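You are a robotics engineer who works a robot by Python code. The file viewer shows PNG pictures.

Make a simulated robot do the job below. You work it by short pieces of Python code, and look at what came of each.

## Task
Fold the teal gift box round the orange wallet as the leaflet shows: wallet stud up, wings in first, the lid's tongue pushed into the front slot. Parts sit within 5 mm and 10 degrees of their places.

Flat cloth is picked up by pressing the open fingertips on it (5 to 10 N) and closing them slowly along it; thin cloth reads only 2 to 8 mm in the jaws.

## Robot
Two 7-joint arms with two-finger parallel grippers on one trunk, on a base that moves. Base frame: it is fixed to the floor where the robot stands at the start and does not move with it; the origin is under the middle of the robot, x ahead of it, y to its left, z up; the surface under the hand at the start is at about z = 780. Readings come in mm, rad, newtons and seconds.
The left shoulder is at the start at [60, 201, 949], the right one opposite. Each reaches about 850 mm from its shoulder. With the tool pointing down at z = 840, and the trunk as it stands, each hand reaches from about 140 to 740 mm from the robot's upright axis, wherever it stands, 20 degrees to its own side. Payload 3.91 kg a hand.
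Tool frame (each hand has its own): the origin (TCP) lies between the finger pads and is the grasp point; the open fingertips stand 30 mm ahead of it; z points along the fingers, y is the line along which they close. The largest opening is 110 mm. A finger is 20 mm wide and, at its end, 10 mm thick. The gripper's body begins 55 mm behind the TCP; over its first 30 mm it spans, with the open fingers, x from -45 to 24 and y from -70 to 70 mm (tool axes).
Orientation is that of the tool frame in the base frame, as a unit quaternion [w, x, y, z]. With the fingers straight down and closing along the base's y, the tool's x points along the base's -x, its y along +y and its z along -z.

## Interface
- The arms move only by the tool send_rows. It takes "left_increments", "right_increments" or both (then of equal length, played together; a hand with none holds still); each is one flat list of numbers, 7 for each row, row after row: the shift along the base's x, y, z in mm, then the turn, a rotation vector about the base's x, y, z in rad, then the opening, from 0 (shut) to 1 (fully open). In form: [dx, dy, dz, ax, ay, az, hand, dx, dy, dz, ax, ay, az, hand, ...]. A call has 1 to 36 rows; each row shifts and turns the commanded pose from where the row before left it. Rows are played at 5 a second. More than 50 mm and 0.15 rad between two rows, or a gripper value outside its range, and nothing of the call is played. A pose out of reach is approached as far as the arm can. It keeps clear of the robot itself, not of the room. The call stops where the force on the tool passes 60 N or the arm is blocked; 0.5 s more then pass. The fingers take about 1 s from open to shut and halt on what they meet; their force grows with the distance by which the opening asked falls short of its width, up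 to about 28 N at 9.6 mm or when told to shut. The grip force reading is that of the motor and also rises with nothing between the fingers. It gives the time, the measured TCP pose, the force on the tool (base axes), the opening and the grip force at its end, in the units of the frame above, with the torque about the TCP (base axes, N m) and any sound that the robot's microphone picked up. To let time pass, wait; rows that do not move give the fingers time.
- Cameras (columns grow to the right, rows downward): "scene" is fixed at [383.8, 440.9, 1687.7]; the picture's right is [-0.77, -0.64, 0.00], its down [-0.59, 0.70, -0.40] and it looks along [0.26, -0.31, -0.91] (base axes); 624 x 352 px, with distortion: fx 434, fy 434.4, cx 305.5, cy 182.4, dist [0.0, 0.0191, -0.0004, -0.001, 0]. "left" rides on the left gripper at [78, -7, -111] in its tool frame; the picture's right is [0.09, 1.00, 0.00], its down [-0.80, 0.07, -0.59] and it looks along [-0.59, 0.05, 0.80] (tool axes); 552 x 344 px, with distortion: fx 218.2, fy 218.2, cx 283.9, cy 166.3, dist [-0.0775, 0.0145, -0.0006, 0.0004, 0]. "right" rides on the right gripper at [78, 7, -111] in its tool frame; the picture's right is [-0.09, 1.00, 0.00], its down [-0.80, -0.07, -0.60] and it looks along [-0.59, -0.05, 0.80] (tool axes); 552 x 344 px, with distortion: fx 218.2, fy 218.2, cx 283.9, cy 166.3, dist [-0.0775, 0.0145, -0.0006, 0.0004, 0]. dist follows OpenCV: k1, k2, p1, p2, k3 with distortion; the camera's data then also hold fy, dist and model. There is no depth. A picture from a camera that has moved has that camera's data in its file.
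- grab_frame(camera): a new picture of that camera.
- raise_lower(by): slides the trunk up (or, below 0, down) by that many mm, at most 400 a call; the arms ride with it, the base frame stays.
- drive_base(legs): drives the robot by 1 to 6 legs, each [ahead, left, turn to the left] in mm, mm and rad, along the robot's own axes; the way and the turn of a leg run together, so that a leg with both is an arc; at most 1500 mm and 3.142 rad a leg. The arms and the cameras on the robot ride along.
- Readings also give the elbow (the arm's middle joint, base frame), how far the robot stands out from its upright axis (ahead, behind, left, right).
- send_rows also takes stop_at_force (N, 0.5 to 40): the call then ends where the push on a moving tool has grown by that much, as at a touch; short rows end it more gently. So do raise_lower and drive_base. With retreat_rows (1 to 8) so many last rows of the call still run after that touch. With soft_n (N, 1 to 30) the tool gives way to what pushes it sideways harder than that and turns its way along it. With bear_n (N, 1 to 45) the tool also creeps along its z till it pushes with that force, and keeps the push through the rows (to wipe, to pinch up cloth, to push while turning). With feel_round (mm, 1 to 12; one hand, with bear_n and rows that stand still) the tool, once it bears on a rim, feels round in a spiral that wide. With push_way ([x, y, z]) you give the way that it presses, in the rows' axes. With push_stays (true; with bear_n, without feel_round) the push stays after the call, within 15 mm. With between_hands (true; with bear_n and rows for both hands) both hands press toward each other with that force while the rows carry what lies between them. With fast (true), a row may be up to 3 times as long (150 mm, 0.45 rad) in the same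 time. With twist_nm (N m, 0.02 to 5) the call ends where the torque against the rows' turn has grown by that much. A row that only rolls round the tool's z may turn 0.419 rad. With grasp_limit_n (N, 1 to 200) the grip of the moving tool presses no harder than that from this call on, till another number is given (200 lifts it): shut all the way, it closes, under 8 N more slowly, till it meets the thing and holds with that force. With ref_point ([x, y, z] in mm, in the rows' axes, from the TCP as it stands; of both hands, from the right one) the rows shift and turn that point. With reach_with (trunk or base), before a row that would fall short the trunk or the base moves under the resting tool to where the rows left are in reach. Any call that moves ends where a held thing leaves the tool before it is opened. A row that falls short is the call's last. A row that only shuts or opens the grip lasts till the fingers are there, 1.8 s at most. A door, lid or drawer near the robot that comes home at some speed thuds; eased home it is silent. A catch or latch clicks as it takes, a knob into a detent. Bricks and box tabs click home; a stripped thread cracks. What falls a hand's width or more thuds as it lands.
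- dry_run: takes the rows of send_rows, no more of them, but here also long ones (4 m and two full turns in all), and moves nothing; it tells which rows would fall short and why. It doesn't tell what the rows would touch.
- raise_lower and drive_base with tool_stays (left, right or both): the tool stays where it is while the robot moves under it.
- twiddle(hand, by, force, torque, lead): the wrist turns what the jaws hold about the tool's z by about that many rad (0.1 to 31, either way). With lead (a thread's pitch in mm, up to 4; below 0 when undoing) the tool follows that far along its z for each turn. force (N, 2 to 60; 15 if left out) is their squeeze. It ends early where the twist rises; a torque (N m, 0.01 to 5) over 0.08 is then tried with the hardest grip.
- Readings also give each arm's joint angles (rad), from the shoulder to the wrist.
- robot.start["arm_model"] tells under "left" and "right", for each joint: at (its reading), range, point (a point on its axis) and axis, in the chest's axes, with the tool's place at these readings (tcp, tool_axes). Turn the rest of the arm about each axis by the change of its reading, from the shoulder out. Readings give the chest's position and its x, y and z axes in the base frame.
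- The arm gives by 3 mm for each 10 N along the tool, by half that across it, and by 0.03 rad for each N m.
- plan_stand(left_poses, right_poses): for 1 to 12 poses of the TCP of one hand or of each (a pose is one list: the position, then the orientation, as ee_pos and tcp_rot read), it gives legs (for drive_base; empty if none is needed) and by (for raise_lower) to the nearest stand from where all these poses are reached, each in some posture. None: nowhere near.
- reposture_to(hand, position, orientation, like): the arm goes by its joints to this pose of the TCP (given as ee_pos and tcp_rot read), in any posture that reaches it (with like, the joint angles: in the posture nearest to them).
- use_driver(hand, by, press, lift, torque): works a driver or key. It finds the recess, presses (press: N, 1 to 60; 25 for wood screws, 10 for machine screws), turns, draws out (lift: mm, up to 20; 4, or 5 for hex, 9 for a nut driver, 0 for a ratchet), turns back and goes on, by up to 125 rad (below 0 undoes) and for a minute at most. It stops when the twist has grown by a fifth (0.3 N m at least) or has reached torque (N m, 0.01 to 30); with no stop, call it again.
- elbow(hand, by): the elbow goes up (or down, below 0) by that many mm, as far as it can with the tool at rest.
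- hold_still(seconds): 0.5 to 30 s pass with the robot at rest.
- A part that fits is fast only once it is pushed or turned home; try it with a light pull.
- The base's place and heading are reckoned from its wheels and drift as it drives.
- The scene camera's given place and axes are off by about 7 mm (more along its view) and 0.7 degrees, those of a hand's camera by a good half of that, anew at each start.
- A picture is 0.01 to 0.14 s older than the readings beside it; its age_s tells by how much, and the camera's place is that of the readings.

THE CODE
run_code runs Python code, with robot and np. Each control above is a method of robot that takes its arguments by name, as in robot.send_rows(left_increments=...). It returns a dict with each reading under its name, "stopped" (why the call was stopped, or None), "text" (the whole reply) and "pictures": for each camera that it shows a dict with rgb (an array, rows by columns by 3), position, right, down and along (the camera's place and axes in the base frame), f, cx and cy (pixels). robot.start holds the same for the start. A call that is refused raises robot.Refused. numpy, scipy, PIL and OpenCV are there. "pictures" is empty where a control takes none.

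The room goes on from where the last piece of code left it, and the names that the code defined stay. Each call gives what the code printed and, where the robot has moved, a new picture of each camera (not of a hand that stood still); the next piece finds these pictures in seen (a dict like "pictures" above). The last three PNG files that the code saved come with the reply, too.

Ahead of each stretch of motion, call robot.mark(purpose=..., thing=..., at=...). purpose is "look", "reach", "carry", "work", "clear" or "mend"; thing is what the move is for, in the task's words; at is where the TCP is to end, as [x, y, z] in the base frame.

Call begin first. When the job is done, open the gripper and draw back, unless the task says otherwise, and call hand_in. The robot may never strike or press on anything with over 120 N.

Request:
begin()

```text
The code runs in /workdir/runs/start0.
t: 0.0
left_ee_pos: [330.3, 297.5, 1046.3]
left_tcp_rot: [0.0, 0.0, 1.0, 0.0]
left_contact_force: [0.0, -0.4, -0.1]
left_moment: [-0.01, -0.02, -0.01]
left_grip_width: 110.3
left_grasp_force: 0.0
left_joint angles: [-0.024, -0.122, 0.023, 1.751, -0.347, 1.532, 0.063]
left_elbow: [18.0, 316.7, 1261.5]
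right_ee_pos: [441.3, -55.9, 1063.3]
right_tcp_rot: [-0.001, 0.0, 1.0, 0.0]
right_contact_force: [-0.5, -1.0, -0.8]
right_moment: [0.01, -0.02, -0.01]
right_grip_width: 110.1
right_grasp_force: 0.1
right_joint angles: [-0.714, 0.452, -0.213, 1.297, -0.211, 1.576, 0.532]
right_elbow: [171.3, -215.4, 1266.2]
trunk travel left (down, up): [-393.0, 197.0]
robot x, y, heading: [-0.2, 2.0, -0.0]
stands out: [493.0, 287.0, 380.0, 298.0]
chest position: [1.8, 0.9, 948.3]
chest axes: [[1.0, 0.0, -0.0013], [0.0, 1.0, -0.0006], [0.0013, 0.0006, 1.0]]
at 0 s; pictures: scene, right, left
```

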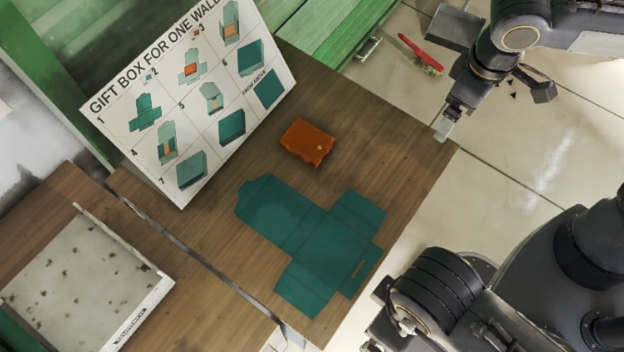

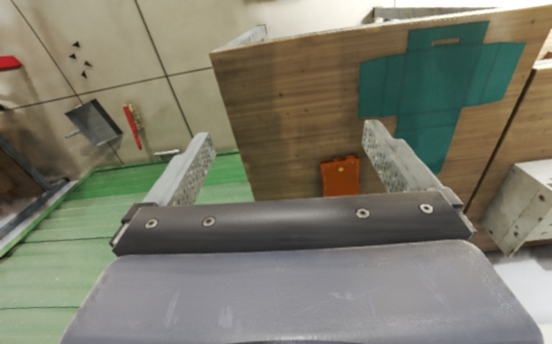

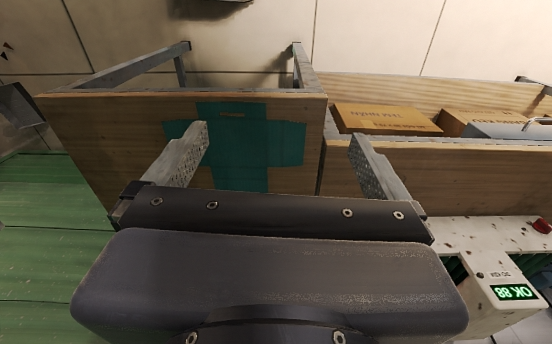

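```python
from PIL import Image
import cv2
print(robot.start.keys())
P=robot.start['pictures']
for k,v in P.items():
    print(k,{a:b for a,b in v.items() if a!='rgb'})
def zoom(rgb,box,s,name):
    im=Image.fromarray(rgb).crop(box); im=im.resize((im.width*s,im.height*s),Image.LANCZOS); im.save(name)
def stack(cam,n=8):
    fr=[robot.grab_frame(camera=cam) for i in range(n)]
    p=dict(fr[0]['pictures'][cam])
    p['rgb']=np.mean([f['pictures'][cam]['rgb'].astype(float) for f in fr],0).round().astype(np.uint8)
    return p
S0=stack('scene')
zoom(S0['rgb'],(70,0,310,215),5,'a.png')
zoom(S0['rgb'],(220,100,420,330),5,'b.png')
print(robot.start['arm_model'])
```

```text
dict_keys(['stopped', 'text', 't', 'left_ee_pos', 'left_tcp_rot', 'left_contact_force', 'left_moment', 'left_grip_width', 'left_grasp_force', 'left_joint angles', 'left_elbow', 'right_ee_pos', 'right_tcp_rot', 'right_contact_force', 'right_moment', 'right_grip_width', 'right_grasp_force', 'right_joint angles', 'right_elbow', 'trunk travel left (down, up)', 'robot x, y, heading', 'stands out', 'chest position', 'chest axes', 'pictures', 'arm_model'])
scene {'position': array([ 383.8,  440.9, 1687.7]), 'right': array([-0.7653, -0.6437,  0.    ]), 'down': array([-0.5887,  0.6999, -0.4045]), 'along': array([ 0.2603, -0.3095, -0.9146]), 'f': 434.0, 'cx': 305.5, 'cy': 182.4, 'fy': 434.4, 'dist': array([ 0.    ,  0.0191, -0.0004, -0.001 ,  0.    ]), 'model': 'radial', 'age_s': 0.08}
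right {'position': array([ 365.8,  -48.6, 1175.6]), 'right': array([ 8.710e-02,  9.962e-01, -4.000e-04]), 'down': array([ 0.8027, -0.0699,  0.5923]), 'along': array([ 0.59  , -0.0519, -0.8058]), 'f': 218.2, 'cx': 283.9, 'cy': 166.3, 'fy': 218.2, 'dist': array([-0.0775,  0.0145, -0.0006,  0.0004,  0.    ]), 'model': 'radial', 'age_s': 0.042}
left {'position': array([ 253.3,  290.6, 1157.9]), 'right': array([-8.760e-02,  9.961e-01, -1.000e-04]), 'down': array([0.8012, 0.0705, 0.5942]), 'along': array([ 0.5919,  0.0519, -0.8043]), 'f': 218.2, 'cx': 283.9, 'cy': 166.3, 'fy': 218.2, 'dist': array([-0.0775,  0.0145, -0.0006,  0.0004,  0.    ]), 'model': 'radial', 'age_s': 0.029}
{'left': {'at': [-0.02496, -0.12217, 0.02199, 1.75022, -0.34715, 1.53275, 0.06336], 'range': [[-2.25147, 2.25147], [-1.46608, 2.05949], [-2.56563, 2.56563], [0.03491, 2.6529], [-2.86234, 2.86234], [-2.00713, 2.00713], [-3.00197, 3.00197]], 'point': [[59.0, 145.8, -150.8], [58.8, 200.9, 0.4], [46.3, 235.6, 94.9], [17.2, 316.7, 315.2], [116.8, 310.3, 311.6], [328.4, 296.9, 303.8], [328.5, 297.0, 233.8]], 'axis': [[-0.0012, 0.3424, 0.9396], [0.0254, 0.9393, -0.3422], [0.1231, -0.3427, -0.9314], [0.0472, 0.9395, -0.3394], [-0.9973, 0.0633, 0.0366], [0.0634, 0.998, 0.0007], [-0.0015, -0.0006, 1.0]], 'slides': [False, False, False, False, False, False, False], 'tcp': [328.7, 297.0, 98.8], 'tool_axes': [[-1.0, 0.0, -0.0015], [0.0, 1.0, 0.0006], [0.0015, 0.0006, -1.0]]}, 'right': {'at': [-0.71436, 0.45274, -0.21241, 1.29713, -0.21084, 1.57621, 0.53233], 'range': [[-2.25147, 2.25147], [-1.46608, 2.05949], [-2.56563, 2.56563], [0.03491, 2.6529], [-2.86234, 2.86234], [-2.00713, 2.00713], [-3.00197, 3.00197]], 'point': [[59.0, -146.7, -151.0], [58.8, -202.0, 0.2], [92.2, -206.0, 95.8], [170.1, -215.4, 319.0], [256.2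, -164.7, 319.7], [439.0, -57.1, 321.2], [439.1, -57.0, 251.2]], 'axis': [[0.0012, 0.3435, -0.9392], [-0.6555, 0.7096, 0.2587], [0.3294, -0.0397, 0.9434], [-0.4975, 0.8419, 0.2091], [0.8617, 0.5074, 0.007], [-0.5074, 0.8617, -0.0002], [0.0015, 0.0007, -1.0]], 'slides': [False, False, False, False, False, False, False], 'tcp': [439.3, -56.9, 116.2], 'tool_axes': [[-1.0, 0.0001, -0.0015], [0.0001, 1.0, 0.0007], [0.0015, 0.0007, -1.0]]}}
at 0 s; pictures: a.png, b.png
```

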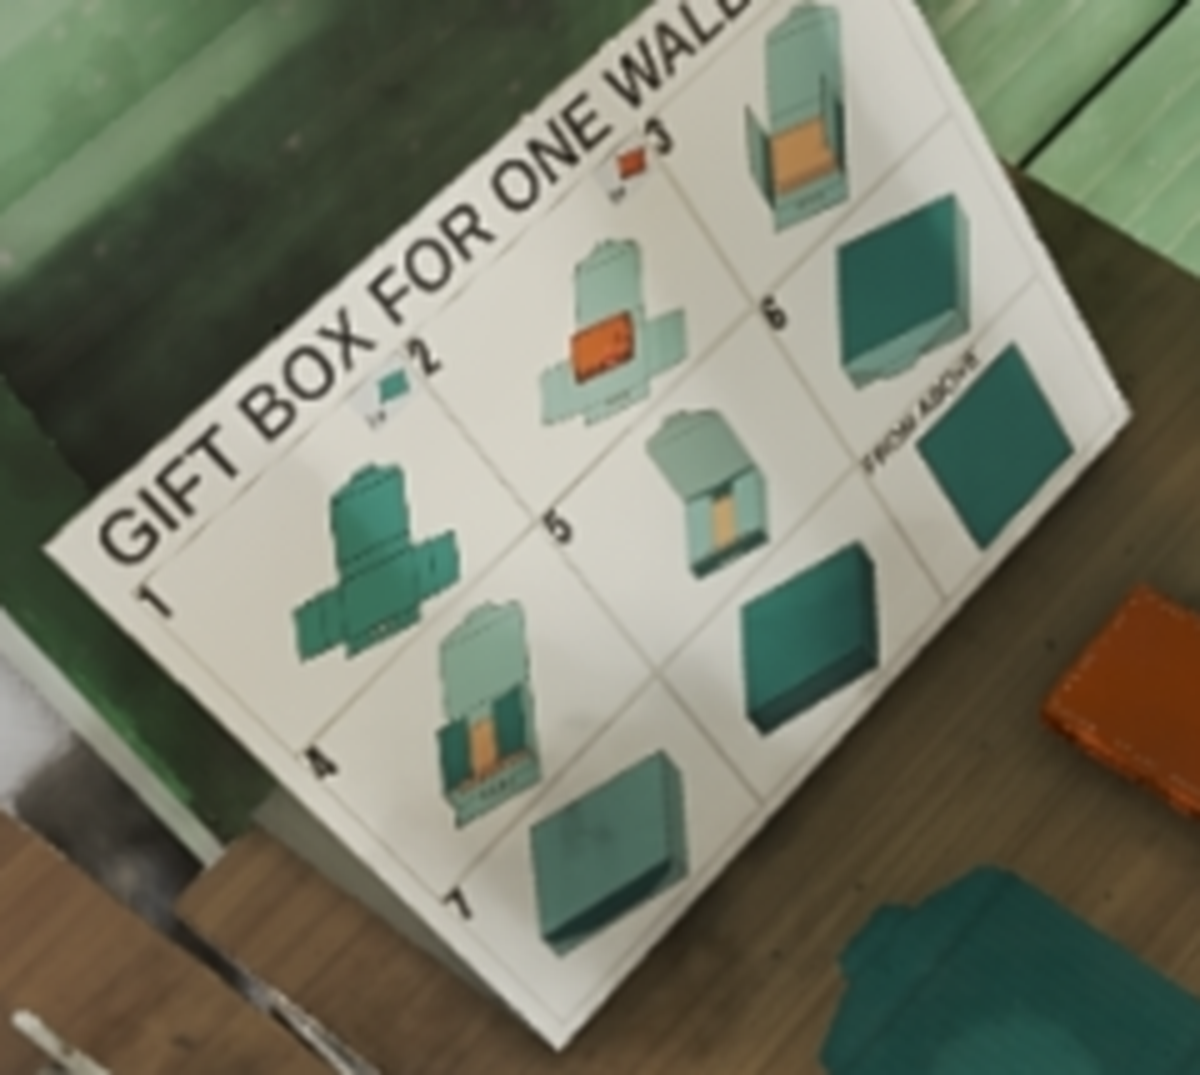

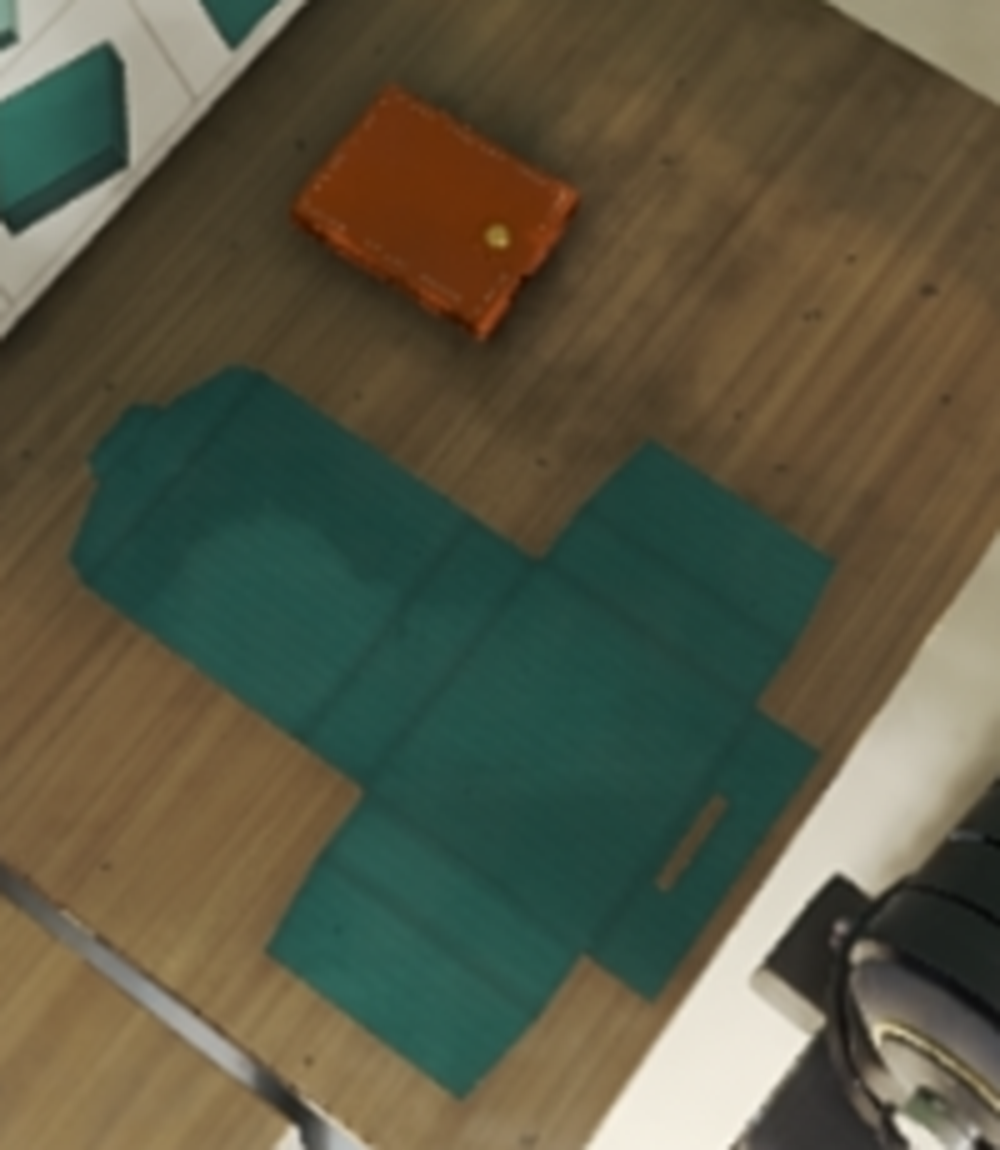

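```python
def Kd(p):
    return np.array([[p['f'],0,p['cx']],[0,p.get('fy',p['f']),p['cy']],[0,0,1.]]), np.array(p['dist'],float)
def Rc(p): return np.array([p['right'],p['down'],p['along']],float)
def proj(p,X):
    X=np.asarray(X,float); sh=X.shape
    Y=(X.reshape(-1,3)-p['position'])@Rc(p).T
    x=Y[:,0]/Y[:,2]; y=Y[:,1]/Y[:,2]
    k1,k2,p1,p2,k3=p['dist']; r2=x*x+y*y; g=1+k1*r2+k2*r2**2+k3*r2**3
    xd=x*g+2*p1*x*y+p2*(r2+2*x*x); yd=y*g+p1*(r2+2*y*y)+2*p2*x*y
    uv=np.stack([xd*p['f']+p['cx'],yd*p.get('fy',p['f'])+p['cy']],-1)
    uv[Y[:,2]<=1]=-1e4
    return uv.reshape(sh[:-1]+(2,))
def ray(p,u,v):
    K,d=Kd(p)
    n=cv2.undistortPointsIter(np.array([[[u,v]]],float),K,d,None,None,(3,100,1e-9))[0,0]
    r=Rc(p).T@np.array([n[0],n[1],1]); return r/np.linalg.norm(r)
def onz(p,u,v,z):
    r=ray(p,u,v); return p['position']+r*(z-p['position'][2])/r[2]
def ortho(p,z,xr,yr,s=3,name=None,grid=20,gain=1):
    # picture: up=+x, left=+y
    xs=xr[1]-(np.arange(int((xr[1]-xr[0])*s))+.5)/s; ys=yr[1]-(np.arange(int((yr[1]-yr[0])*s))+.5)/s
    X,Y=np.meshgrid(xs,ys,indexing='ij')
    uv=proj(p,np.stack([X,Y,np.full_like(X,z)],-1)).astype(np.float32)
    im=cv2.remap(p['rgb'],uv[...,0],uv[...,1],cv2.INTER_CUBIC)
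    im=np.clip(im.astype(float)*gain,0,255).astype(np.uint8)
    if grid:
        for x in range(int(np.ceil(xr[0]/grid))*grid,int(xr[1]),grid):
            r=int((xr[1]-x)*s); cv2.line(im,(0,r),(10,r),(255,255,0),1); cv2.putText(im,str(x),(12,r+4),0,.4,(255,255,0),1)
            for y in range(int(np.ceil(yr[0]/grid))*grid,int(yr[1]),grid):
                cv2.circle(im,(int((yr[1]-y)*s),r),1,(255,255,0),-1)
        for y in range(int(np.ceil(yr[0]/grid))*grid,int(yr[1]),grid):
            c=int((yr[1]-y)*s); cv2.line(im,(c,0),(c,10),(255,255,0),1); cv2.putText(im,str(y),(c-12,22),0,.4,(255,255,0),1)
    if name: Image.fromarray(im).save(name)
    return im
R0=stack('right'); L0=stack('left')
ortho(S0,780,(300,700),(-40,340),2.5,'a.png',gain=1.5)
ortho(R0,780,(300,700),(-40,340),2.5,'b.png',gain=1.5)
ortho(L0,780,(300,700),(-40,340),2.5,'c.png',gain=2)
```

```text
at 0 s; pictures: a.png, b.png, c.png
```

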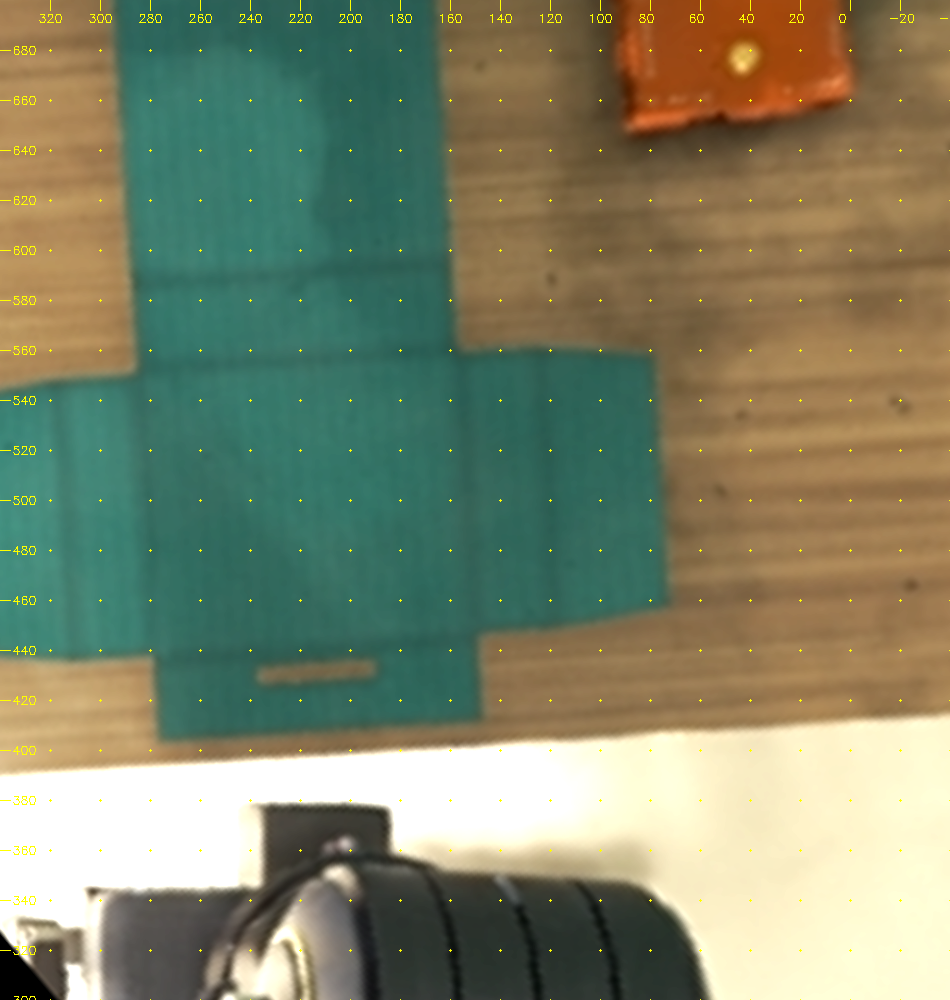

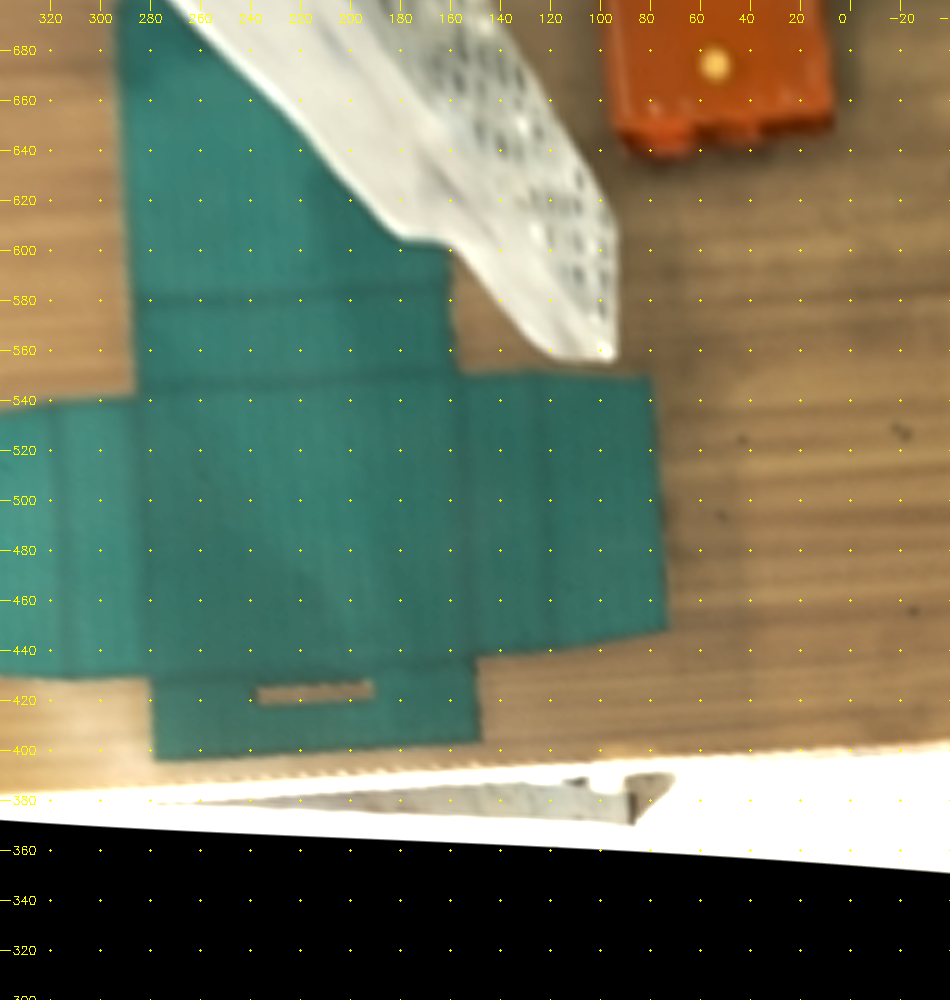

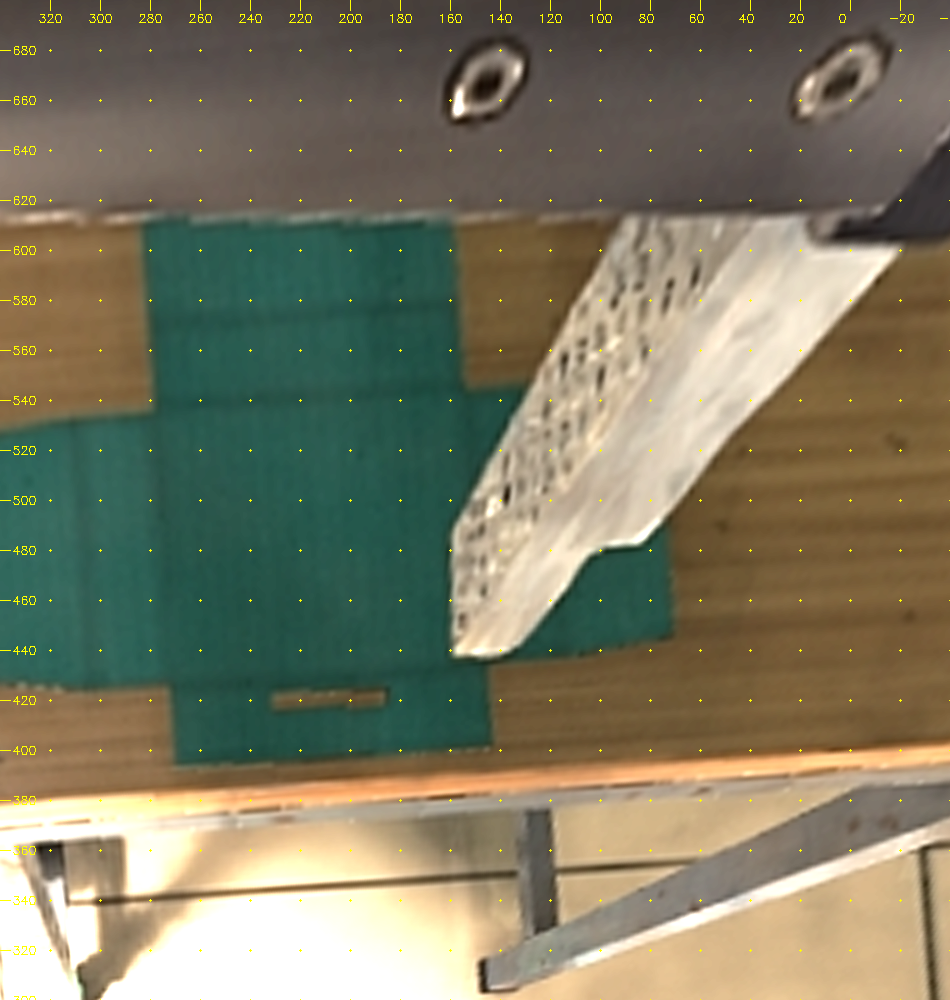

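```python
S0=stack('scene',24)
zoom(S0['rgb'],(165,25,225,95),14,'a.png')
zoom(S0['rgb'],(145,75,235,170),11,'b.png')
zoom(S0['rgb'],(210,0,290,90),11,'c.png')
```

```text
at 0 s; pictures: a.png, b.png, c.png
```

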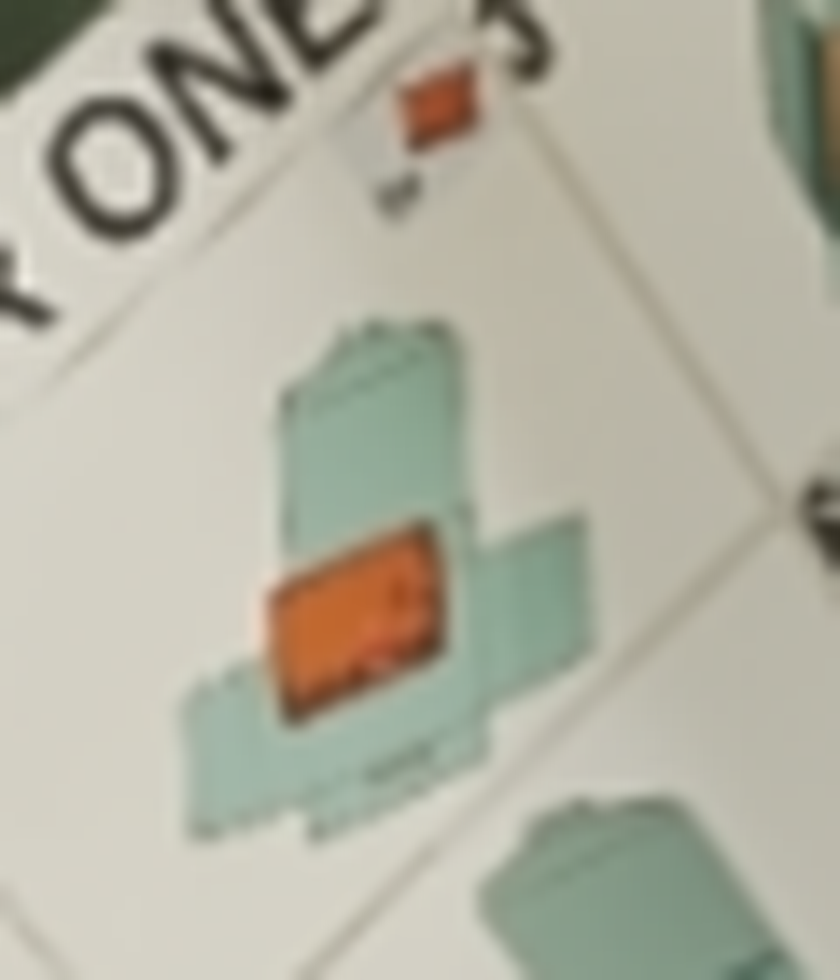

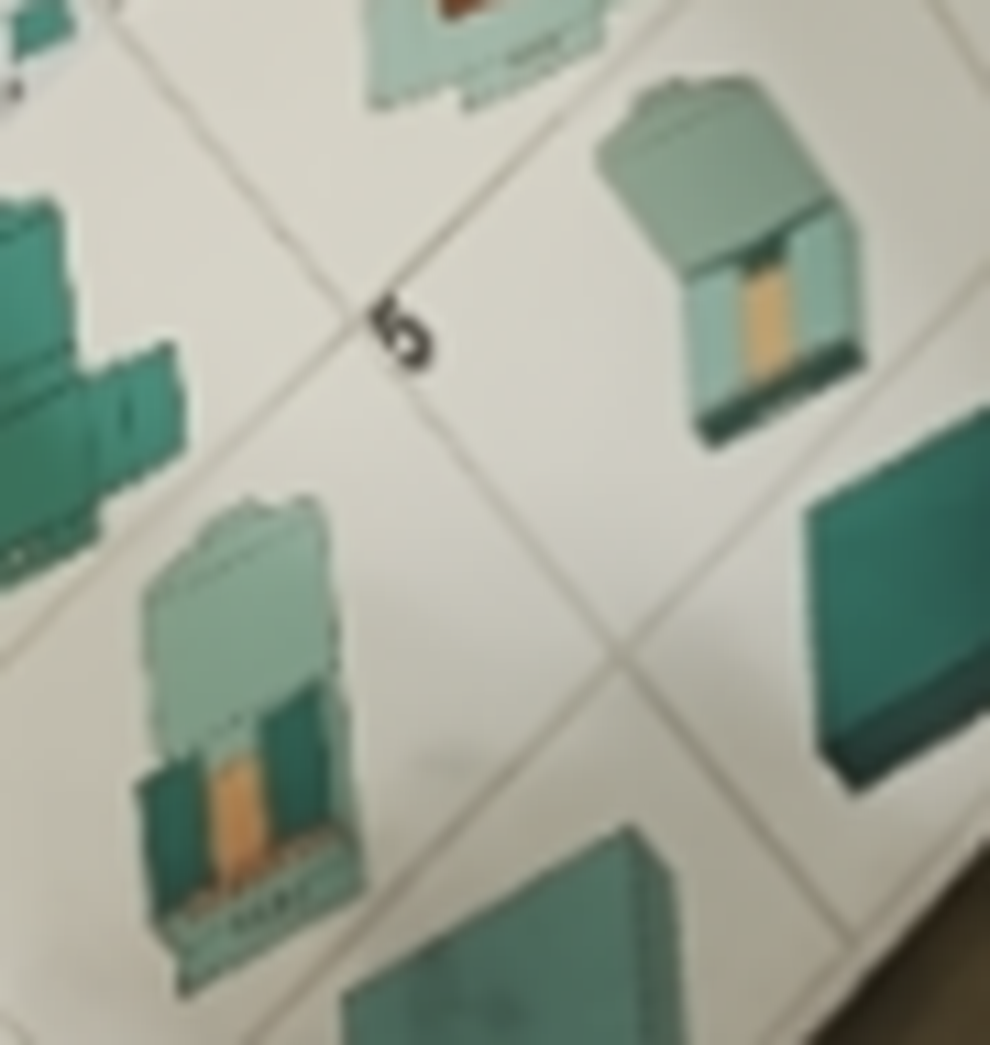

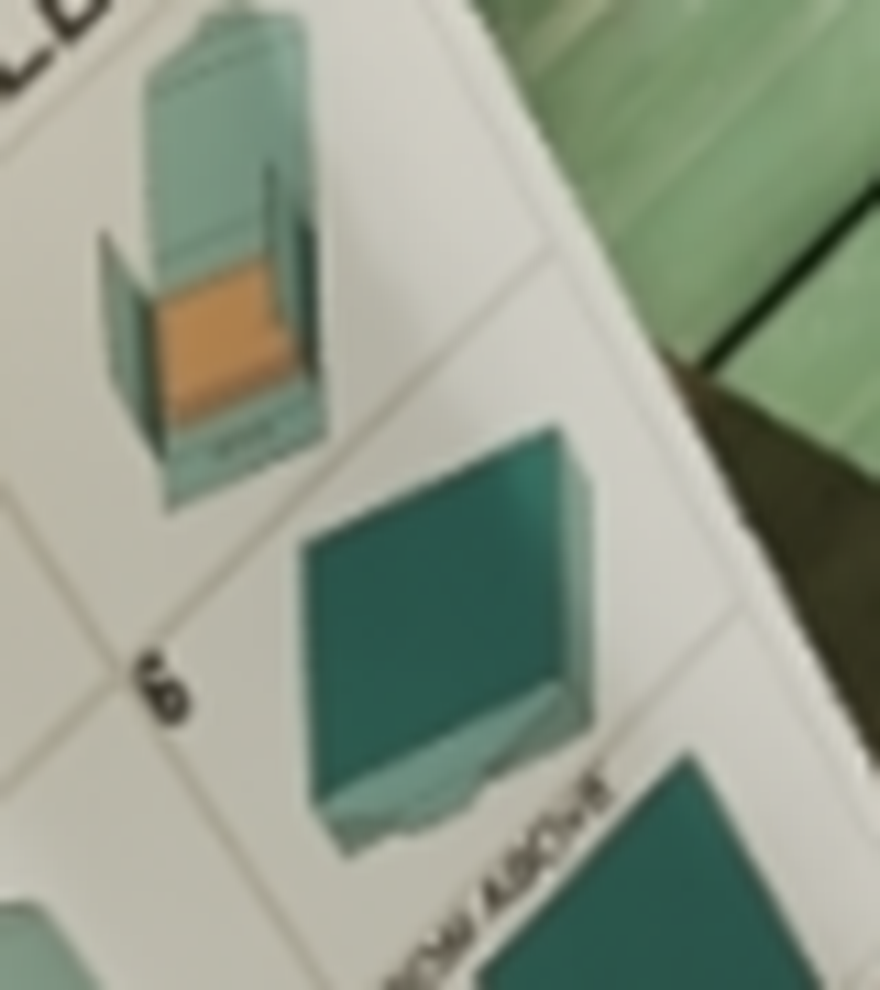

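```python
src=np.float32([[70+45/5,548/5],[70+880/5+0,-40/5*4.5],[70+1132/5,412/5],[70+560/5,1050/5]])
# estimate 4th corner from the lines
def inter(a,b,c,d):
    l1=np.cross([*a,1],[*b,1]); l2=np.cross([*c,1],[*d,1]); q=np.cross(l1,l2); return q[:2]/q[2]
q=inter((45,548),(660,0),(1132,412),(922,0)); print(q)
src[1]=[70+q[0]/5,q[1]/5]
H=cv2.getPerspectiveTransform(src-0.5,np.float32([[0,0],[1400,0],[1400,1000],[0,1000]]))
Image.fromarray(cv2.warpPerspective(S0['rgb'],H,(1400,1000),flags=cv2.INTER_CUBIC)).save('a.png')
ortho(S0,780,(380,840),(-60,440),2.4,'b.png',gain=1.5)
ortho(S0,780,(200,1150),(-400,800),1,'c.png',gain=1.2,grid=50)
```

```text
[ 840.17033057 -160.54201813]
at 0 s; pictures: a.png, b.png, c.png
```

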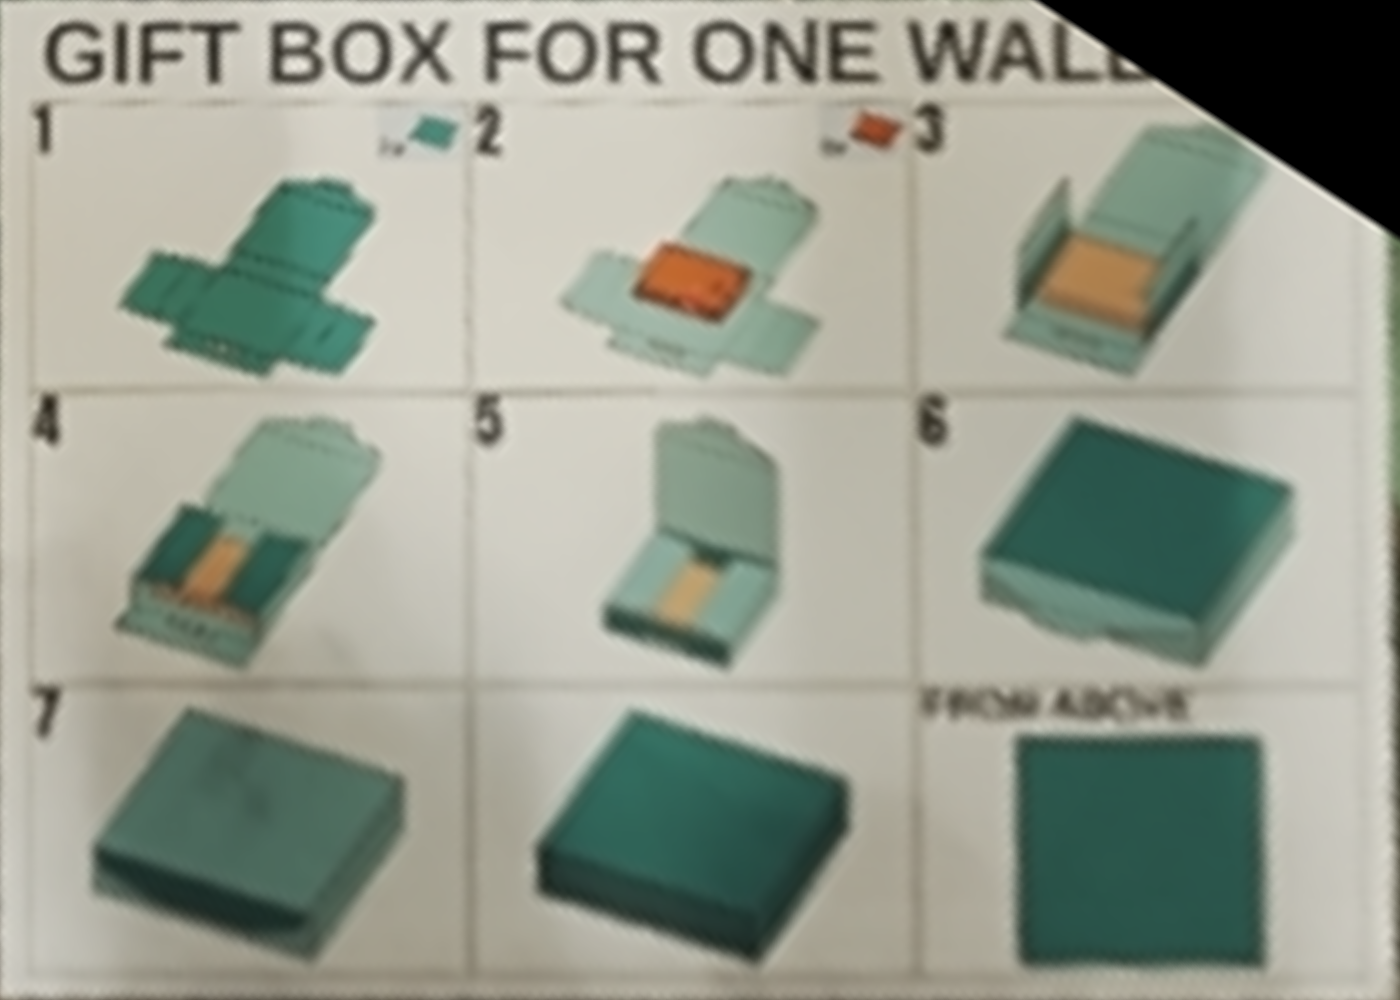

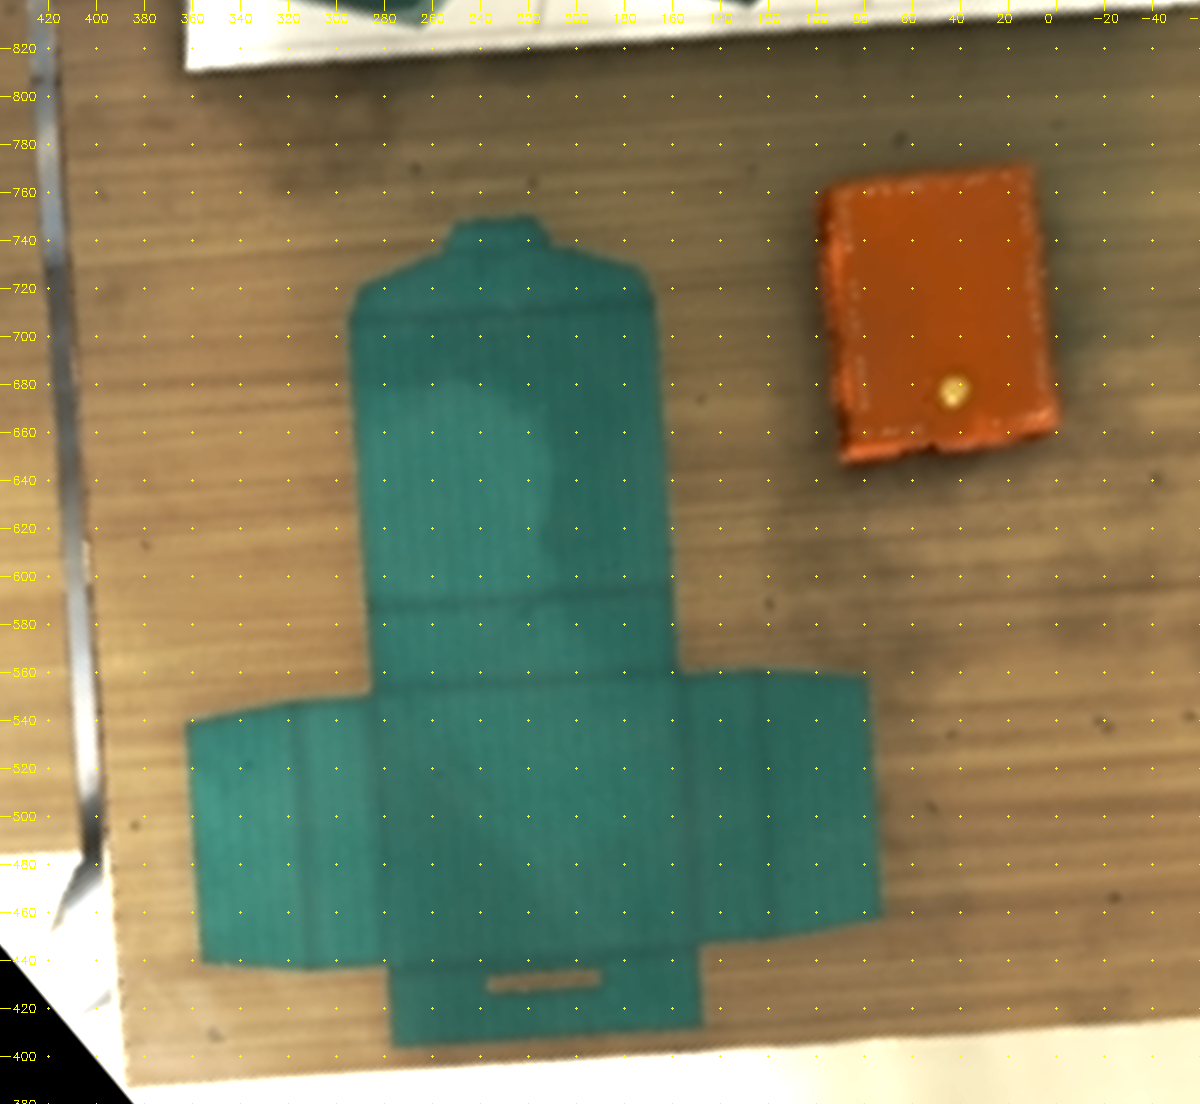

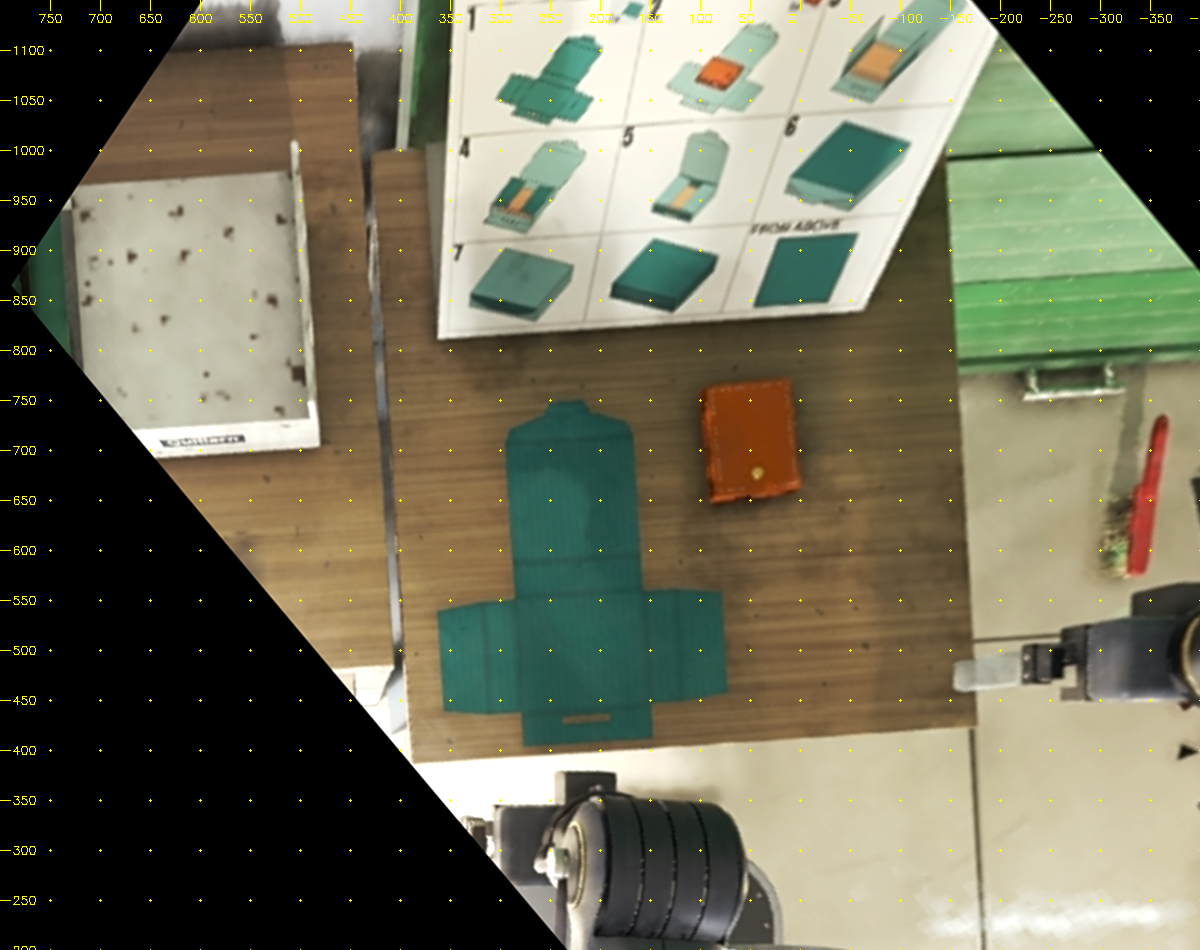

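```python
from scipy.spatial.transform import Rotation as Rot
from scipy.optimize import least_squares
from scipy.ndimage import map_coordinates
R0=stack('right',16); L0=stack('left',16)
ortho(S0,780,(690,770),(160,310),8,'a.png',gain=2.2,grid=10)
zoom(R0['rgb'],(340,0,552,190),6,'b.png')
zoom(np.clip(L0['rgb']*2.0,0,255).astype(np.uint8),(130,80,420,210),5,'c.png')
def q_of(R): 
    q=Rot.from_matrix(R).as_quat(); return [q[3],q[0],q[1],q[2]]
def R_of(q): return Rot.from_quat([q[1],q[2],q[3],q[0]]).as_matrix()
RD=np.diag([-1.,1,-1])
def Rz(a): return Rot.from_euler('z',a,degrees=True).as_matrix()
def Ry(a): return Rot.from_euler('y',a,degrees=True).as_matrix()
def Rx(a): return Rot.from_euler('x',a,degrees=True).as_matrix()
print(robot.plan_stand(right_poses=[[700,50,815]+q_of(Rz(6)@RD),[490,215,815]+q_of(Rz(93)@RD)]))
print(onz(L0,200,15,0),onz(L0,200,15,150),onz(S0,462,255,100),onz(S0,498,265,100))
```

```text
{'stopped': None, 'text': 'legs: [[150.0, 75.0, 0.0]]\nby: 0.0', 'legs': [[150.0, 75.0, 0.0]], 'by': 0.0, 'pictures': {}}
[295.66014049 -85.18292479   0.        ] [290.17260178 -36.50217626 150.        ] [ 198.96008627 -245.65347605  100.        ] [  77.45115945 -298.88748744  100.        ]
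at 0 s; pictures: scene, a.png, b.png, c.png
```

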